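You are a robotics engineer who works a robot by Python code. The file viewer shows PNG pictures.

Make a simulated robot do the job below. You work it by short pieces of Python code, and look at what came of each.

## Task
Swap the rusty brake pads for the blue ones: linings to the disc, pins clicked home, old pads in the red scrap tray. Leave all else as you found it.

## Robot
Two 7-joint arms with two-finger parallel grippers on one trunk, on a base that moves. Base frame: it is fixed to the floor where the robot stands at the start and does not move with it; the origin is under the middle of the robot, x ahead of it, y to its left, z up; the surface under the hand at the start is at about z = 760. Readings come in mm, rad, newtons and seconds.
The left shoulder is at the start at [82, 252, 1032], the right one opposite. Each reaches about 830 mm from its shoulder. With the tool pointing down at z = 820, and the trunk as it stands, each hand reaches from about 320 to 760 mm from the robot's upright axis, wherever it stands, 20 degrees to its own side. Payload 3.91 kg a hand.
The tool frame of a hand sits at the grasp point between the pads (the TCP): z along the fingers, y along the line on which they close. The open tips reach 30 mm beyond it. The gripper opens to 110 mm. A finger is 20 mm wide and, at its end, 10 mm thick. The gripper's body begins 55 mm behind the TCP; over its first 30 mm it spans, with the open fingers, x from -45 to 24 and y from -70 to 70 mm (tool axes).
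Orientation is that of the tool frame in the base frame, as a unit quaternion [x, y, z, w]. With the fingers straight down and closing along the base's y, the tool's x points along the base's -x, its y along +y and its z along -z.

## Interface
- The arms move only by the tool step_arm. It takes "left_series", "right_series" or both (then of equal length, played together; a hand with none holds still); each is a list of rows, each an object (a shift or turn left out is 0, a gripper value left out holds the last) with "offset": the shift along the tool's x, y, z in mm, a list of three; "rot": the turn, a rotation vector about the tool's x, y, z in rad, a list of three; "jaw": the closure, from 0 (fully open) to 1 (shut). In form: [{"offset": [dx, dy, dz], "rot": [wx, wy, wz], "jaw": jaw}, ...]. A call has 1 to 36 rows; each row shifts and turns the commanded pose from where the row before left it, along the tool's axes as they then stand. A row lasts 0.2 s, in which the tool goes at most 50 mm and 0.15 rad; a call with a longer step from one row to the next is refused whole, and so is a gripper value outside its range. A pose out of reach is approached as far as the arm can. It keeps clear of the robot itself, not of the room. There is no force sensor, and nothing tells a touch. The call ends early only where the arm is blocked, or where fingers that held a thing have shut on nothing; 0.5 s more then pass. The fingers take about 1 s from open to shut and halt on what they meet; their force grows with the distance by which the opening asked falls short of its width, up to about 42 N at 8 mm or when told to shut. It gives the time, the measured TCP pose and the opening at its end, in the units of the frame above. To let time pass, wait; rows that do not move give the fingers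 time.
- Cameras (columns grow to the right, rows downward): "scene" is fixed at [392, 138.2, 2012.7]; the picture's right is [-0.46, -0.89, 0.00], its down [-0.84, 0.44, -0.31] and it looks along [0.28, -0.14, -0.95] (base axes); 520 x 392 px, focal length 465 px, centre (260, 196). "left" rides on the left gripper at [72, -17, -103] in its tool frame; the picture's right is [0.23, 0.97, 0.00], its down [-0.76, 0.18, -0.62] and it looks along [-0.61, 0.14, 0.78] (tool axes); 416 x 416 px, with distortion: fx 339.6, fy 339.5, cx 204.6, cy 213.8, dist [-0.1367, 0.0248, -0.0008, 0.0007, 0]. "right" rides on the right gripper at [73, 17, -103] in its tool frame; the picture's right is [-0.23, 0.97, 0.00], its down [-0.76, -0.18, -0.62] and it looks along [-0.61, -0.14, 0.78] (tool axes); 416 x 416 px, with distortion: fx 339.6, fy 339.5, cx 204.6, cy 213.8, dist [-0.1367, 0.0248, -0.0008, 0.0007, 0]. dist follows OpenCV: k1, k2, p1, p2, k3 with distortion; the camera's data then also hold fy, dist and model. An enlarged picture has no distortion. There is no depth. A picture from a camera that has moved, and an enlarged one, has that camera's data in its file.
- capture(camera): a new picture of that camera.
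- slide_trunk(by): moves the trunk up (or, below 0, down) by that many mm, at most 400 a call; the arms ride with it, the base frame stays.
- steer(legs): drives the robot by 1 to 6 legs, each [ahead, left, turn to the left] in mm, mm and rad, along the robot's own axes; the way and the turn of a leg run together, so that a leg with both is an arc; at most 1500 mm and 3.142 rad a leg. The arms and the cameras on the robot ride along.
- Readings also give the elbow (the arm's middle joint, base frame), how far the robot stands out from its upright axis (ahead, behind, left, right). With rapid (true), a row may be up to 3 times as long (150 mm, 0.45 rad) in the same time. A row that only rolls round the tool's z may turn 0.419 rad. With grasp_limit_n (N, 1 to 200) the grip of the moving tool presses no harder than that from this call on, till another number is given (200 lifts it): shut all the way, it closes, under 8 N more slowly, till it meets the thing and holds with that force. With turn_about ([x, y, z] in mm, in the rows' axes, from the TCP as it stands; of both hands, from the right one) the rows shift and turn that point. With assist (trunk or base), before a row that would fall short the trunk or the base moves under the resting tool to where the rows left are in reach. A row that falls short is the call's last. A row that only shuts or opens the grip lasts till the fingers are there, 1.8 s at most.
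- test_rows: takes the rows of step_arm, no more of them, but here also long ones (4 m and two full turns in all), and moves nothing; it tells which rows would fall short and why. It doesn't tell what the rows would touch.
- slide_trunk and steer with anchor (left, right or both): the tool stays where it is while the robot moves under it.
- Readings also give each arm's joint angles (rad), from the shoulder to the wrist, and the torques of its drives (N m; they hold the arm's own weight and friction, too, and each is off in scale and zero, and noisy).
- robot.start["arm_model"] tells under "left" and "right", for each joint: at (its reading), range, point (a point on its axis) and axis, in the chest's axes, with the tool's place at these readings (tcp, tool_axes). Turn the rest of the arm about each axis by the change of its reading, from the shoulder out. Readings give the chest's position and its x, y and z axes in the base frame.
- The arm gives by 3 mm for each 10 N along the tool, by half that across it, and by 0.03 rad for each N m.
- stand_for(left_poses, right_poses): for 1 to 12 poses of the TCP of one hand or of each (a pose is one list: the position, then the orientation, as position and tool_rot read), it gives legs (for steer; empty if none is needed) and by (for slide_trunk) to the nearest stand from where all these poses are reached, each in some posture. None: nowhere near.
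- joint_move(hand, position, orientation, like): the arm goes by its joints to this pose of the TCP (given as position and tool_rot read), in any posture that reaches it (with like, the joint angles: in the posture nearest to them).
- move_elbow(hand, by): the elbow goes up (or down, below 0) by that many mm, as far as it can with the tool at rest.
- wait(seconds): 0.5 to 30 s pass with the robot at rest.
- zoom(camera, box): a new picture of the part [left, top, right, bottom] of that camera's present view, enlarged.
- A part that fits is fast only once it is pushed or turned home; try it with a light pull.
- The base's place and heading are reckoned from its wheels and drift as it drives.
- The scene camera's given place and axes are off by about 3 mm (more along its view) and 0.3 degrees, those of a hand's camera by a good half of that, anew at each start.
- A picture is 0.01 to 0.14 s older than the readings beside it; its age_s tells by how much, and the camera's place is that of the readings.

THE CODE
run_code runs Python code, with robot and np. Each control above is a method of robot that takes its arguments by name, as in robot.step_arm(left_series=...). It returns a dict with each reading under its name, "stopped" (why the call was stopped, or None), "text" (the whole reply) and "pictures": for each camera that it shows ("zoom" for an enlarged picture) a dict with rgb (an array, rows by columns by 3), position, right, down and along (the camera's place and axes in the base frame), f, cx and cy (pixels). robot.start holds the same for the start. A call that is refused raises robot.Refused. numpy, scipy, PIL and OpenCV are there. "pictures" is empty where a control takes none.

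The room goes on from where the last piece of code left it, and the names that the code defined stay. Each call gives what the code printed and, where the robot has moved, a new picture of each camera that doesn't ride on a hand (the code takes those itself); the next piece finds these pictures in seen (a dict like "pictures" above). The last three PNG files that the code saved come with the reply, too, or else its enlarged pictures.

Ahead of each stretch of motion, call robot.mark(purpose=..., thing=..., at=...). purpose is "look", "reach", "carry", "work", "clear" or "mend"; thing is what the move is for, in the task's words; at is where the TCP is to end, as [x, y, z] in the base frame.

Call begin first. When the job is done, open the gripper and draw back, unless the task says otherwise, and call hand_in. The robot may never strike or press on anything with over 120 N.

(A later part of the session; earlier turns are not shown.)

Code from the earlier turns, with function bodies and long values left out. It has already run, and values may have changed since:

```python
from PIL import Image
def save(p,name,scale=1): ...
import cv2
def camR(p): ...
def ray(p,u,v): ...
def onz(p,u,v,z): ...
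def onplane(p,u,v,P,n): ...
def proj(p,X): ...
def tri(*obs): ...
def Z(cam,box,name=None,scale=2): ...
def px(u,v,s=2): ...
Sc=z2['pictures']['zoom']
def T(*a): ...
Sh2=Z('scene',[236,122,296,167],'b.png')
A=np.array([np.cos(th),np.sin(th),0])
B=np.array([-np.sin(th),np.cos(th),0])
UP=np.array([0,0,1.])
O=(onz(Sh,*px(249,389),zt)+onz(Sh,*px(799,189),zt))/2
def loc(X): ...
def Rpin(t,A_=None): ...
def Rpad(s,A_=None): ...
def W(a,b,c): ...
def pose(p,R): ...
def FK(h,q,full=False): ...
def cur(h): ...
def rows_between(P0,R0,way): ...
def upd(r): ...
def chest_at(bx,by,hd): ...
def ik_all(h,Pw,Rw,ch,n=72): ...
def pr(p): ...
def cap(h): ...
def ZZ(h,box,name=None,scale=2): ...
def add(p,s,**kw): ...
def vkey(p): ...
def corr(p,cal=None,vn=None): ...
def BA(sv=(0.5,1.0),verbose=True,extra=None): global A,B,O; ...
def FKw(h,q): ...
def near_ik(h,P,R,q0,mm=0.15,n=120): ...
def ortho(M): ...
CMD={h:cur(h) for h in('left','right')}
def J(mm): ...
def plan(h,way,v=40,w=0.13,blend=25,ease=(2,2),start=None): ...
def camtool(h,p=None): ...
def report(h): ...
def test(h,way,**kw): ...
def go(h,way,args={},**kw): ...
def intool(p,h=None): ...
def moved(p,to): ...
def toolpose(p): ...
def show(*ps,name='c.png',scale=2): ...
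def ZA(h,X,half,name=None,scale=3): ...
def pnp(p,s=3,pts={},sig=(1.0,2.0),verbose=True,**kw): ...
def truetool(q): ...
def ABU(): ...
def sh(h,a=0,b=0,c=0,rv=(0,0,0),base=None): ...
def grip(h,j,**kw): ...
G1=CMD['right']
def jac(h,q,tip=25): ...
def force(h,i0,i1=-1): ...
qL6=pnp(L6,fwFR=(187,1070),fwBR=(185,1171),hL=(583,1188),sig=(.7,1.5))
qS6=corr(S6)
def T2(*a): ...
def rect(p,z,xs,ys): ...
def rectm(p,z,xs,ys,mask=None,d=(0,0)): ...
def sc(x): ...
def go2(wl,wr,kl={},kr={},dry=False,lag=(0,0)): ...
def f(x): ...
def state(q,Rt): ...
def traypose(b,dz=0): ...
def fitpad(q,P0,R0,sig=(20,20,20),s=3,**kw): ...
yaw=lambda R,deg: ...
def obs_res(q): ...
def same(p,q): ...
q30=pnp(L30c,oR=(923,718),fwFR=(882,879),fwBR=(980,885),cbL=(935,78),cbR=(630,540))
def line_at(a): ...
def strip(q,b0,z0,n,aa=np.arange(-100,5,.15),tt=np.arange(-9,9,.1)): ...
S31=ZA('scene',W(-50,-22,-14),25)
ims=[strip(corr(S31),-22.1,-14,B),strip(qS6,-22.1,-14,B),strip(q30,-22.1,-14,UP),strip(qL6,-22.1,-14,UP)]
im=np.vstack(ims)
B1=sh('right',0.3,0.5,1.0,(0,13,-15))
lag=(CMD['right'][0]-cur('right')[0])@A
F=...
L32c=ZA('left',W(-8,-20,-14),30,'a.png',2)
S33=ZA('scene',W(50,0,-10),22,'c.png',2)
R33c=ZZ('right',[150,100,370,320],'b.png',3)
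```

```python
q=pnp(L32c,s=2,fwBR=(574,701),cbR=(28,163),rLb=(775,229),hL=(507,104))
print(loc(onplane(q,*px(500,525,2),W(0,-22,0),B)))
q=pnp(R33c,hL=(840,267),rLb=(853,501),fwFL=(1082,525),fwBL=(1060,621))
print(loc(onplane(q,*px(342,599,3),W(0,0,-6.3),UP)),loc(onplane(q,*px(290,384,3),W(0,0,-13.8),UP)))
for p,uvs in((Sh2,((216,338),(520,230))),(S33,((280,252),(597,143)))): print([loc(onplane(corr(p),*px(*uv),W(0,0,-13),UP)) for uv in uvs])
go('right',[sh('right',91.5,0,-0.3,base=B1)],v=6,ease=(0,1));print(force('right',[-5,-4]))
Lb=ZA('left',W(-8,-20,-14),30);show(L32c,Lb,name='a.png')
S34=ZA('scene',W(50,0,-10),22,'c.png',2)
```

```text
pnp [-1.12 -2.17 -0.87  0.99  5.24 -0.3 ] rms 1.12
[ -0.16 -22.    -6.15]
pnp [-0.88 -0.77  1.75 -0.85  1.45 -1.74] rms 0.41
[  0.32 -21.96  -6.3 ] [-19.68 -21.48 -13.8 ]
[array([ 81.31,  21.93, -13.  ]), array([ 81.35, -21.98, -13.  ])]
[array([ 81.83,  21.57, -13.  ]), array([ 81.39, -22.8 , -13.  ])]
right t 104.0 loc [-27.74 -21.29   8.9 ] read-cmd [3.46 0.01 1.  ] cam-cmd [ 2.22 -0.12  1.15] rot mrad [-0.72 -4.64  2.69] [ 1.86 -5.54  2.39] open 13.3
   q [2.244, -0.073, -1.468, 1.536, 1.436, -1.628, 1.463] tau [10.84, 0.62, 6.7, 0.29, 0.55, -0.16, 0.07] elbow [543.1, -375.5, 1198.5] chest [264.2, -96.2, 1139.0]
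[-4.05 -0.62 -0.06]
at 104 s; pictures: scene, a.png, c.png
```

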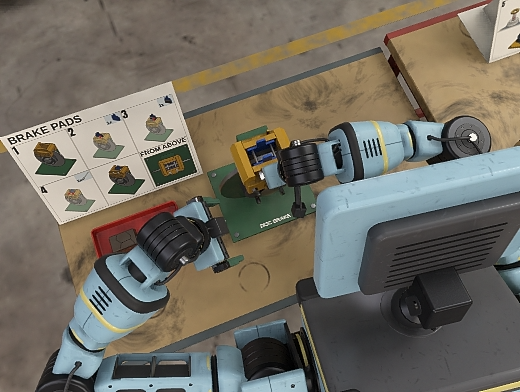

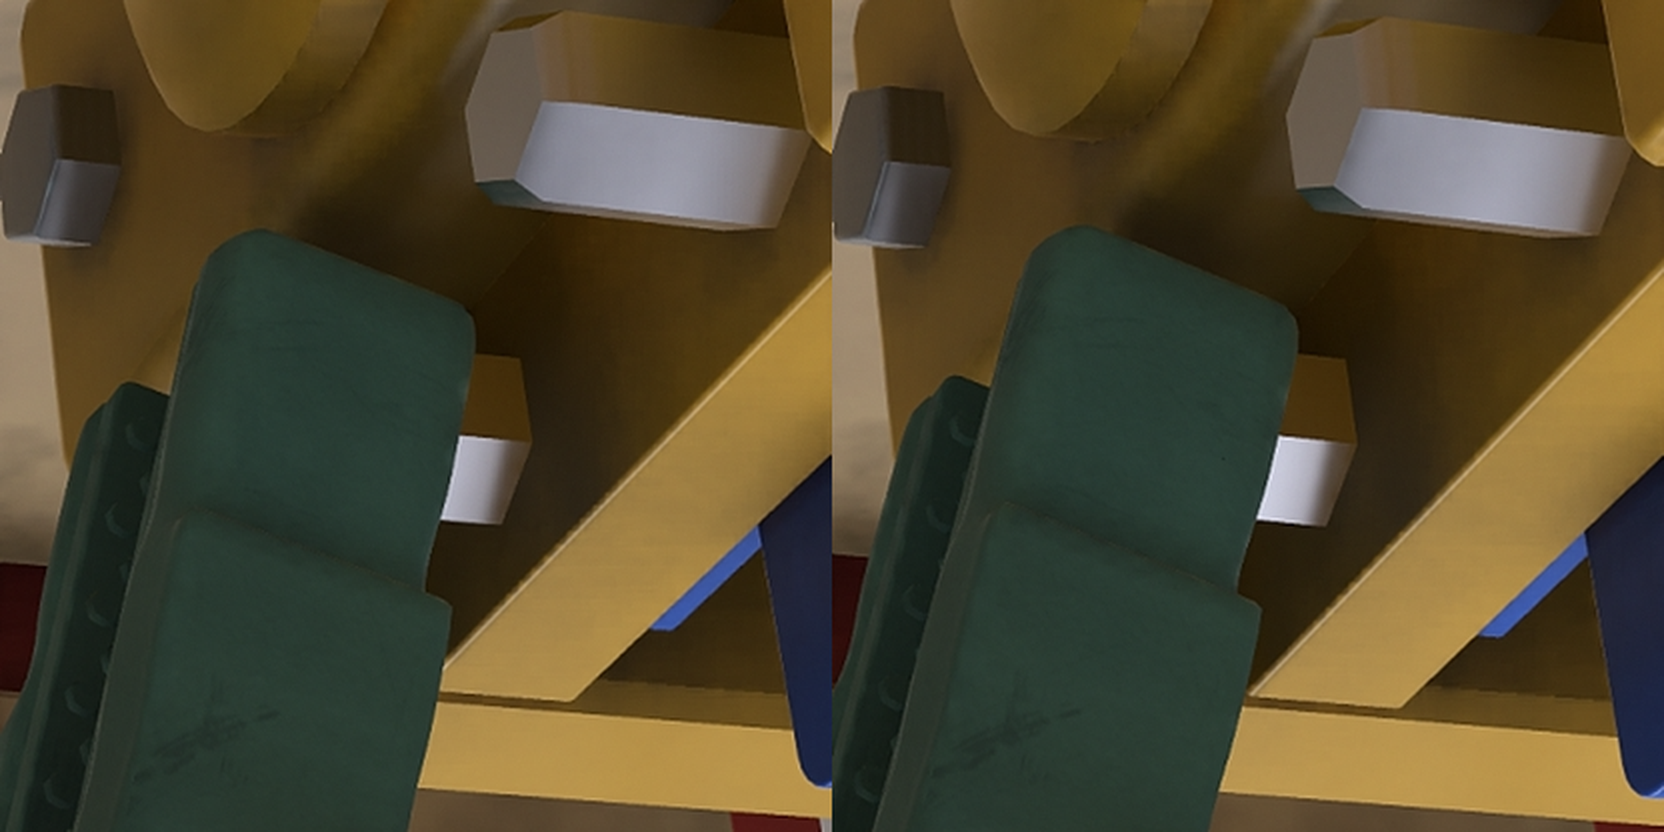

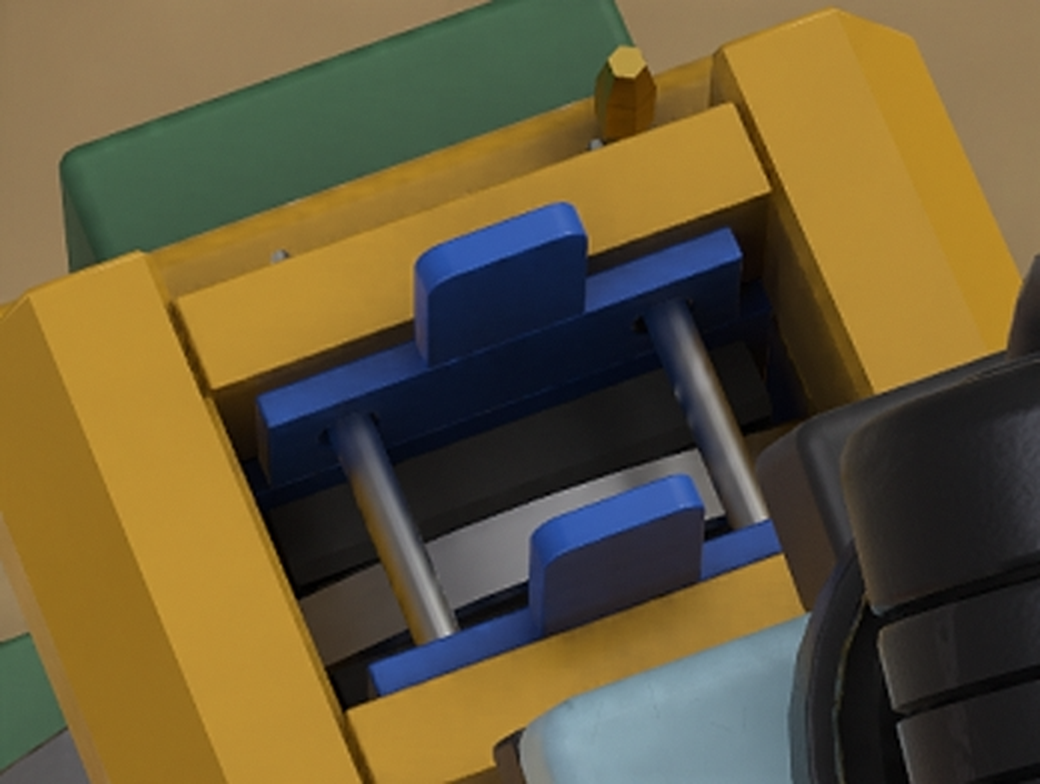

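```python
END=W(-150,-110,90)
robot.mark(purpose='clear',thing='right pin',at=[float(x) for x in END])
upd(robot.step_arm(right_series=[{'jaw':J(25)}]))
way=[(*sh('right',-35),J(25)),(END,CMD['right'][1],0.0)];kw=dict(v=[15,30],ease=(1,2))
test('right',way,**kw)
R35=go('right',way,**kw)
Sa=Z('scene',[215,115,315,215]);show(Sc,Sa,name='a.png',scale=1.6)
Lz=ZA('left',W(-5,0,-14),45);Rz=ZA('right',W(0,0,-14),60);show(Lz,Rz,name='b.png')
Tz=Z('scene',[80,190,210,300]);show(Tz,cap('left'),R35,name='c.png',scale=1.2)
```

```text
9 rows: every row is in reach
right t 106.9 loc [-148.15 -112.31   90.2 ] read-cmd [ 1.85 -2.31  0.2 ] cam-cmd [ 1.46 -0.76  1.88] rot mrad [-1.04 -4.63  4.66] [ 1.25 -2.64  3.69] open 109.5
   q [2.45, 0.213, -1.314, 2.032, 1.749, -1.731, 1.71] tau [8.6, 0.9, 5.76, -2.49, -0.15, -0.12, -0.08] elbow [496.7, -461.5, 1263.1] chest [263.8, -96.4, 1138.1]
at 107 s; pictures: scene, a.png, b.png, c.png
```

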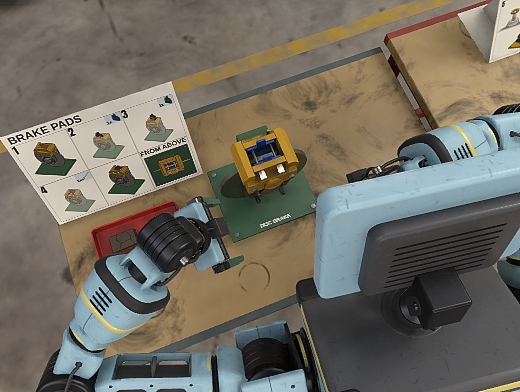

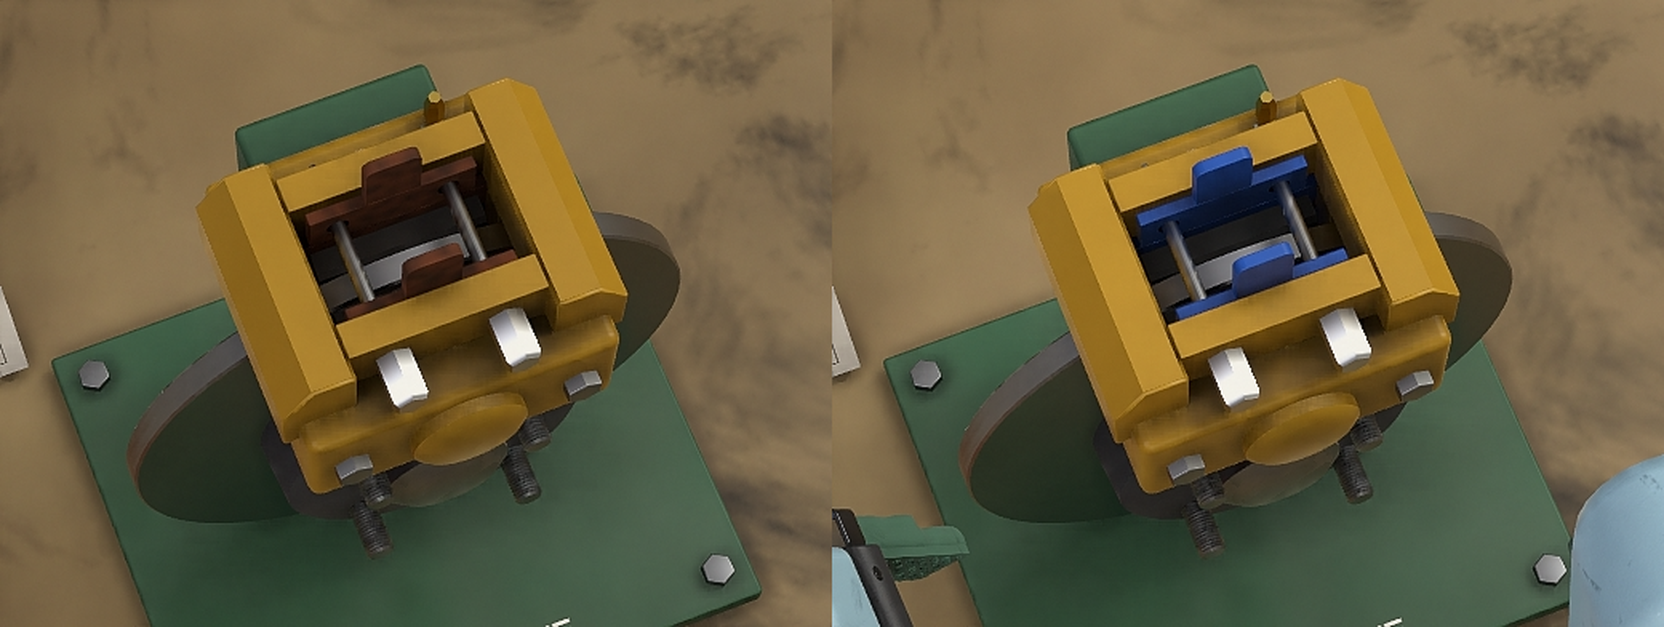

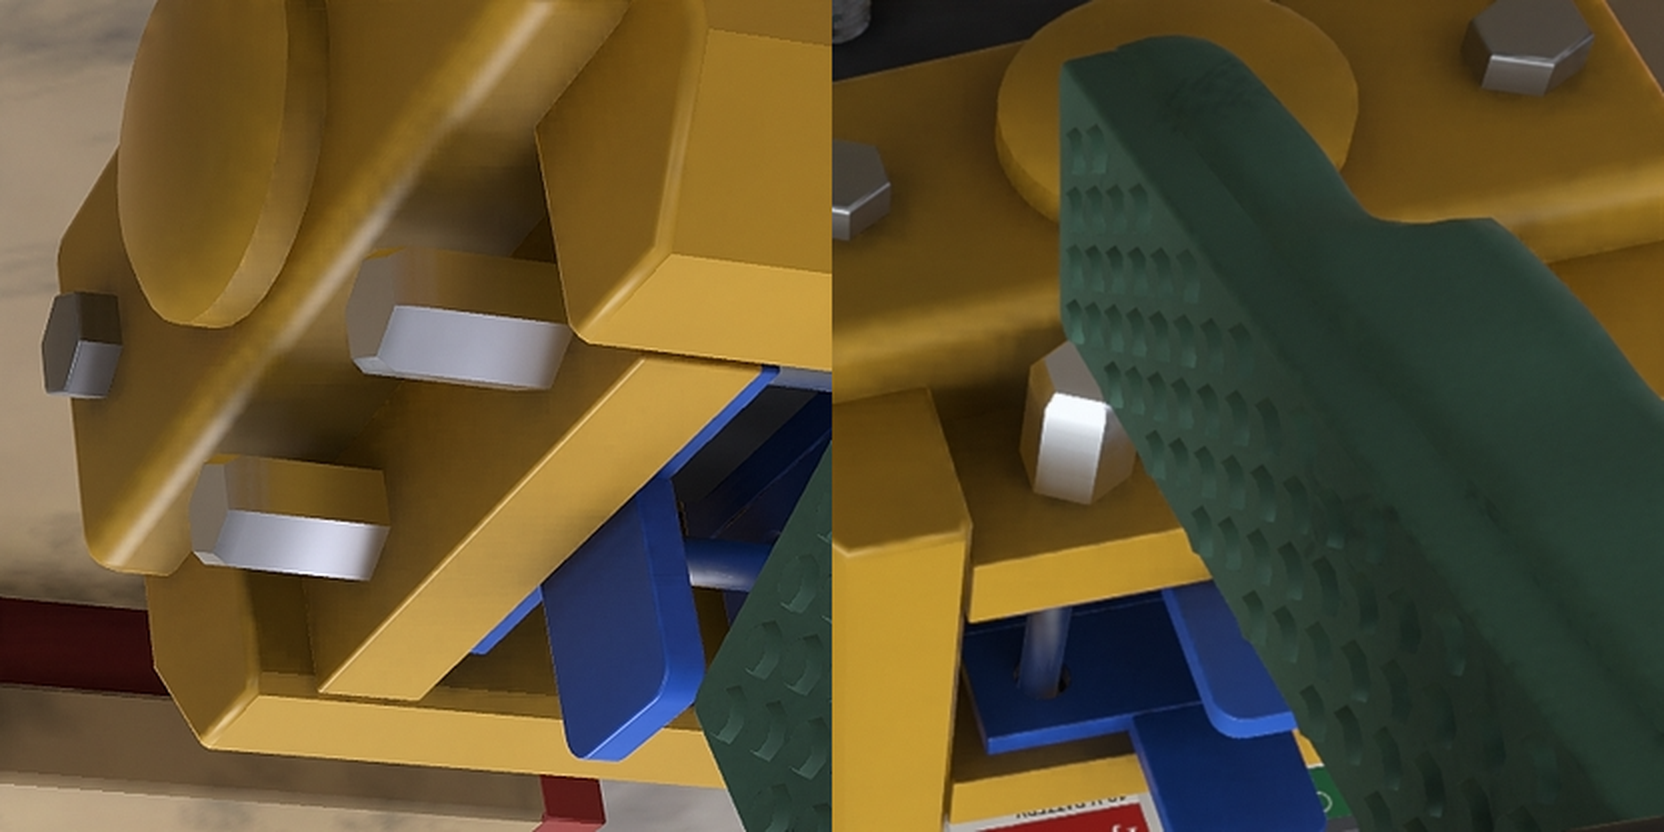

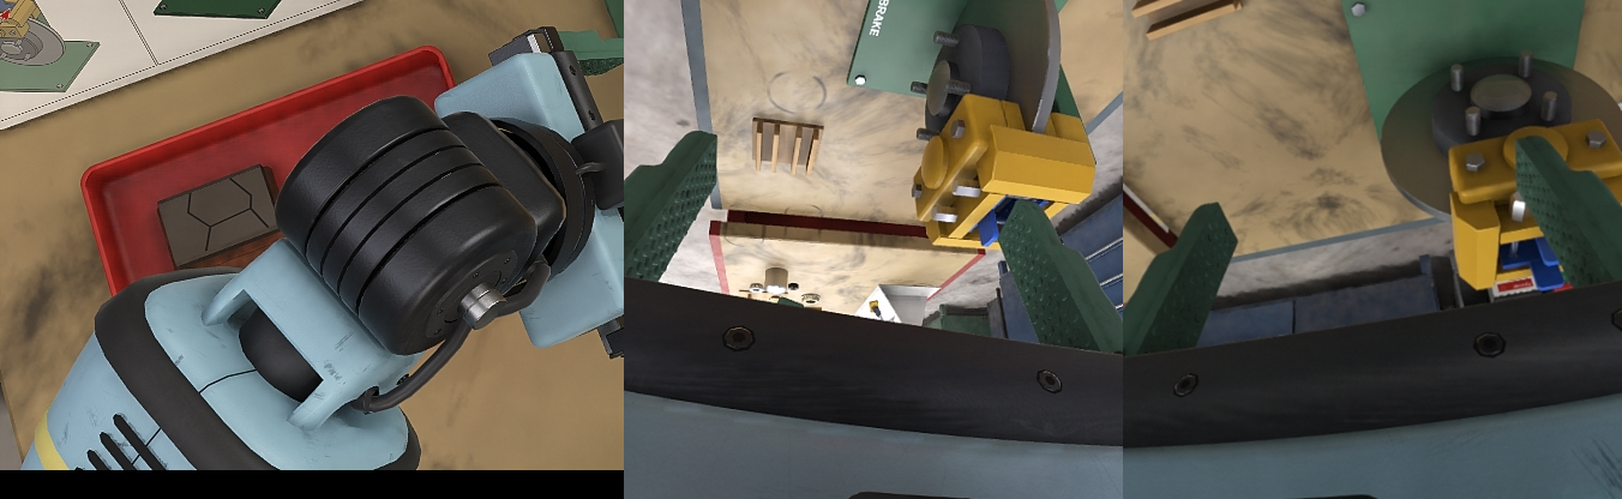

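Request:
hand_in()

```text
Handed in.
```

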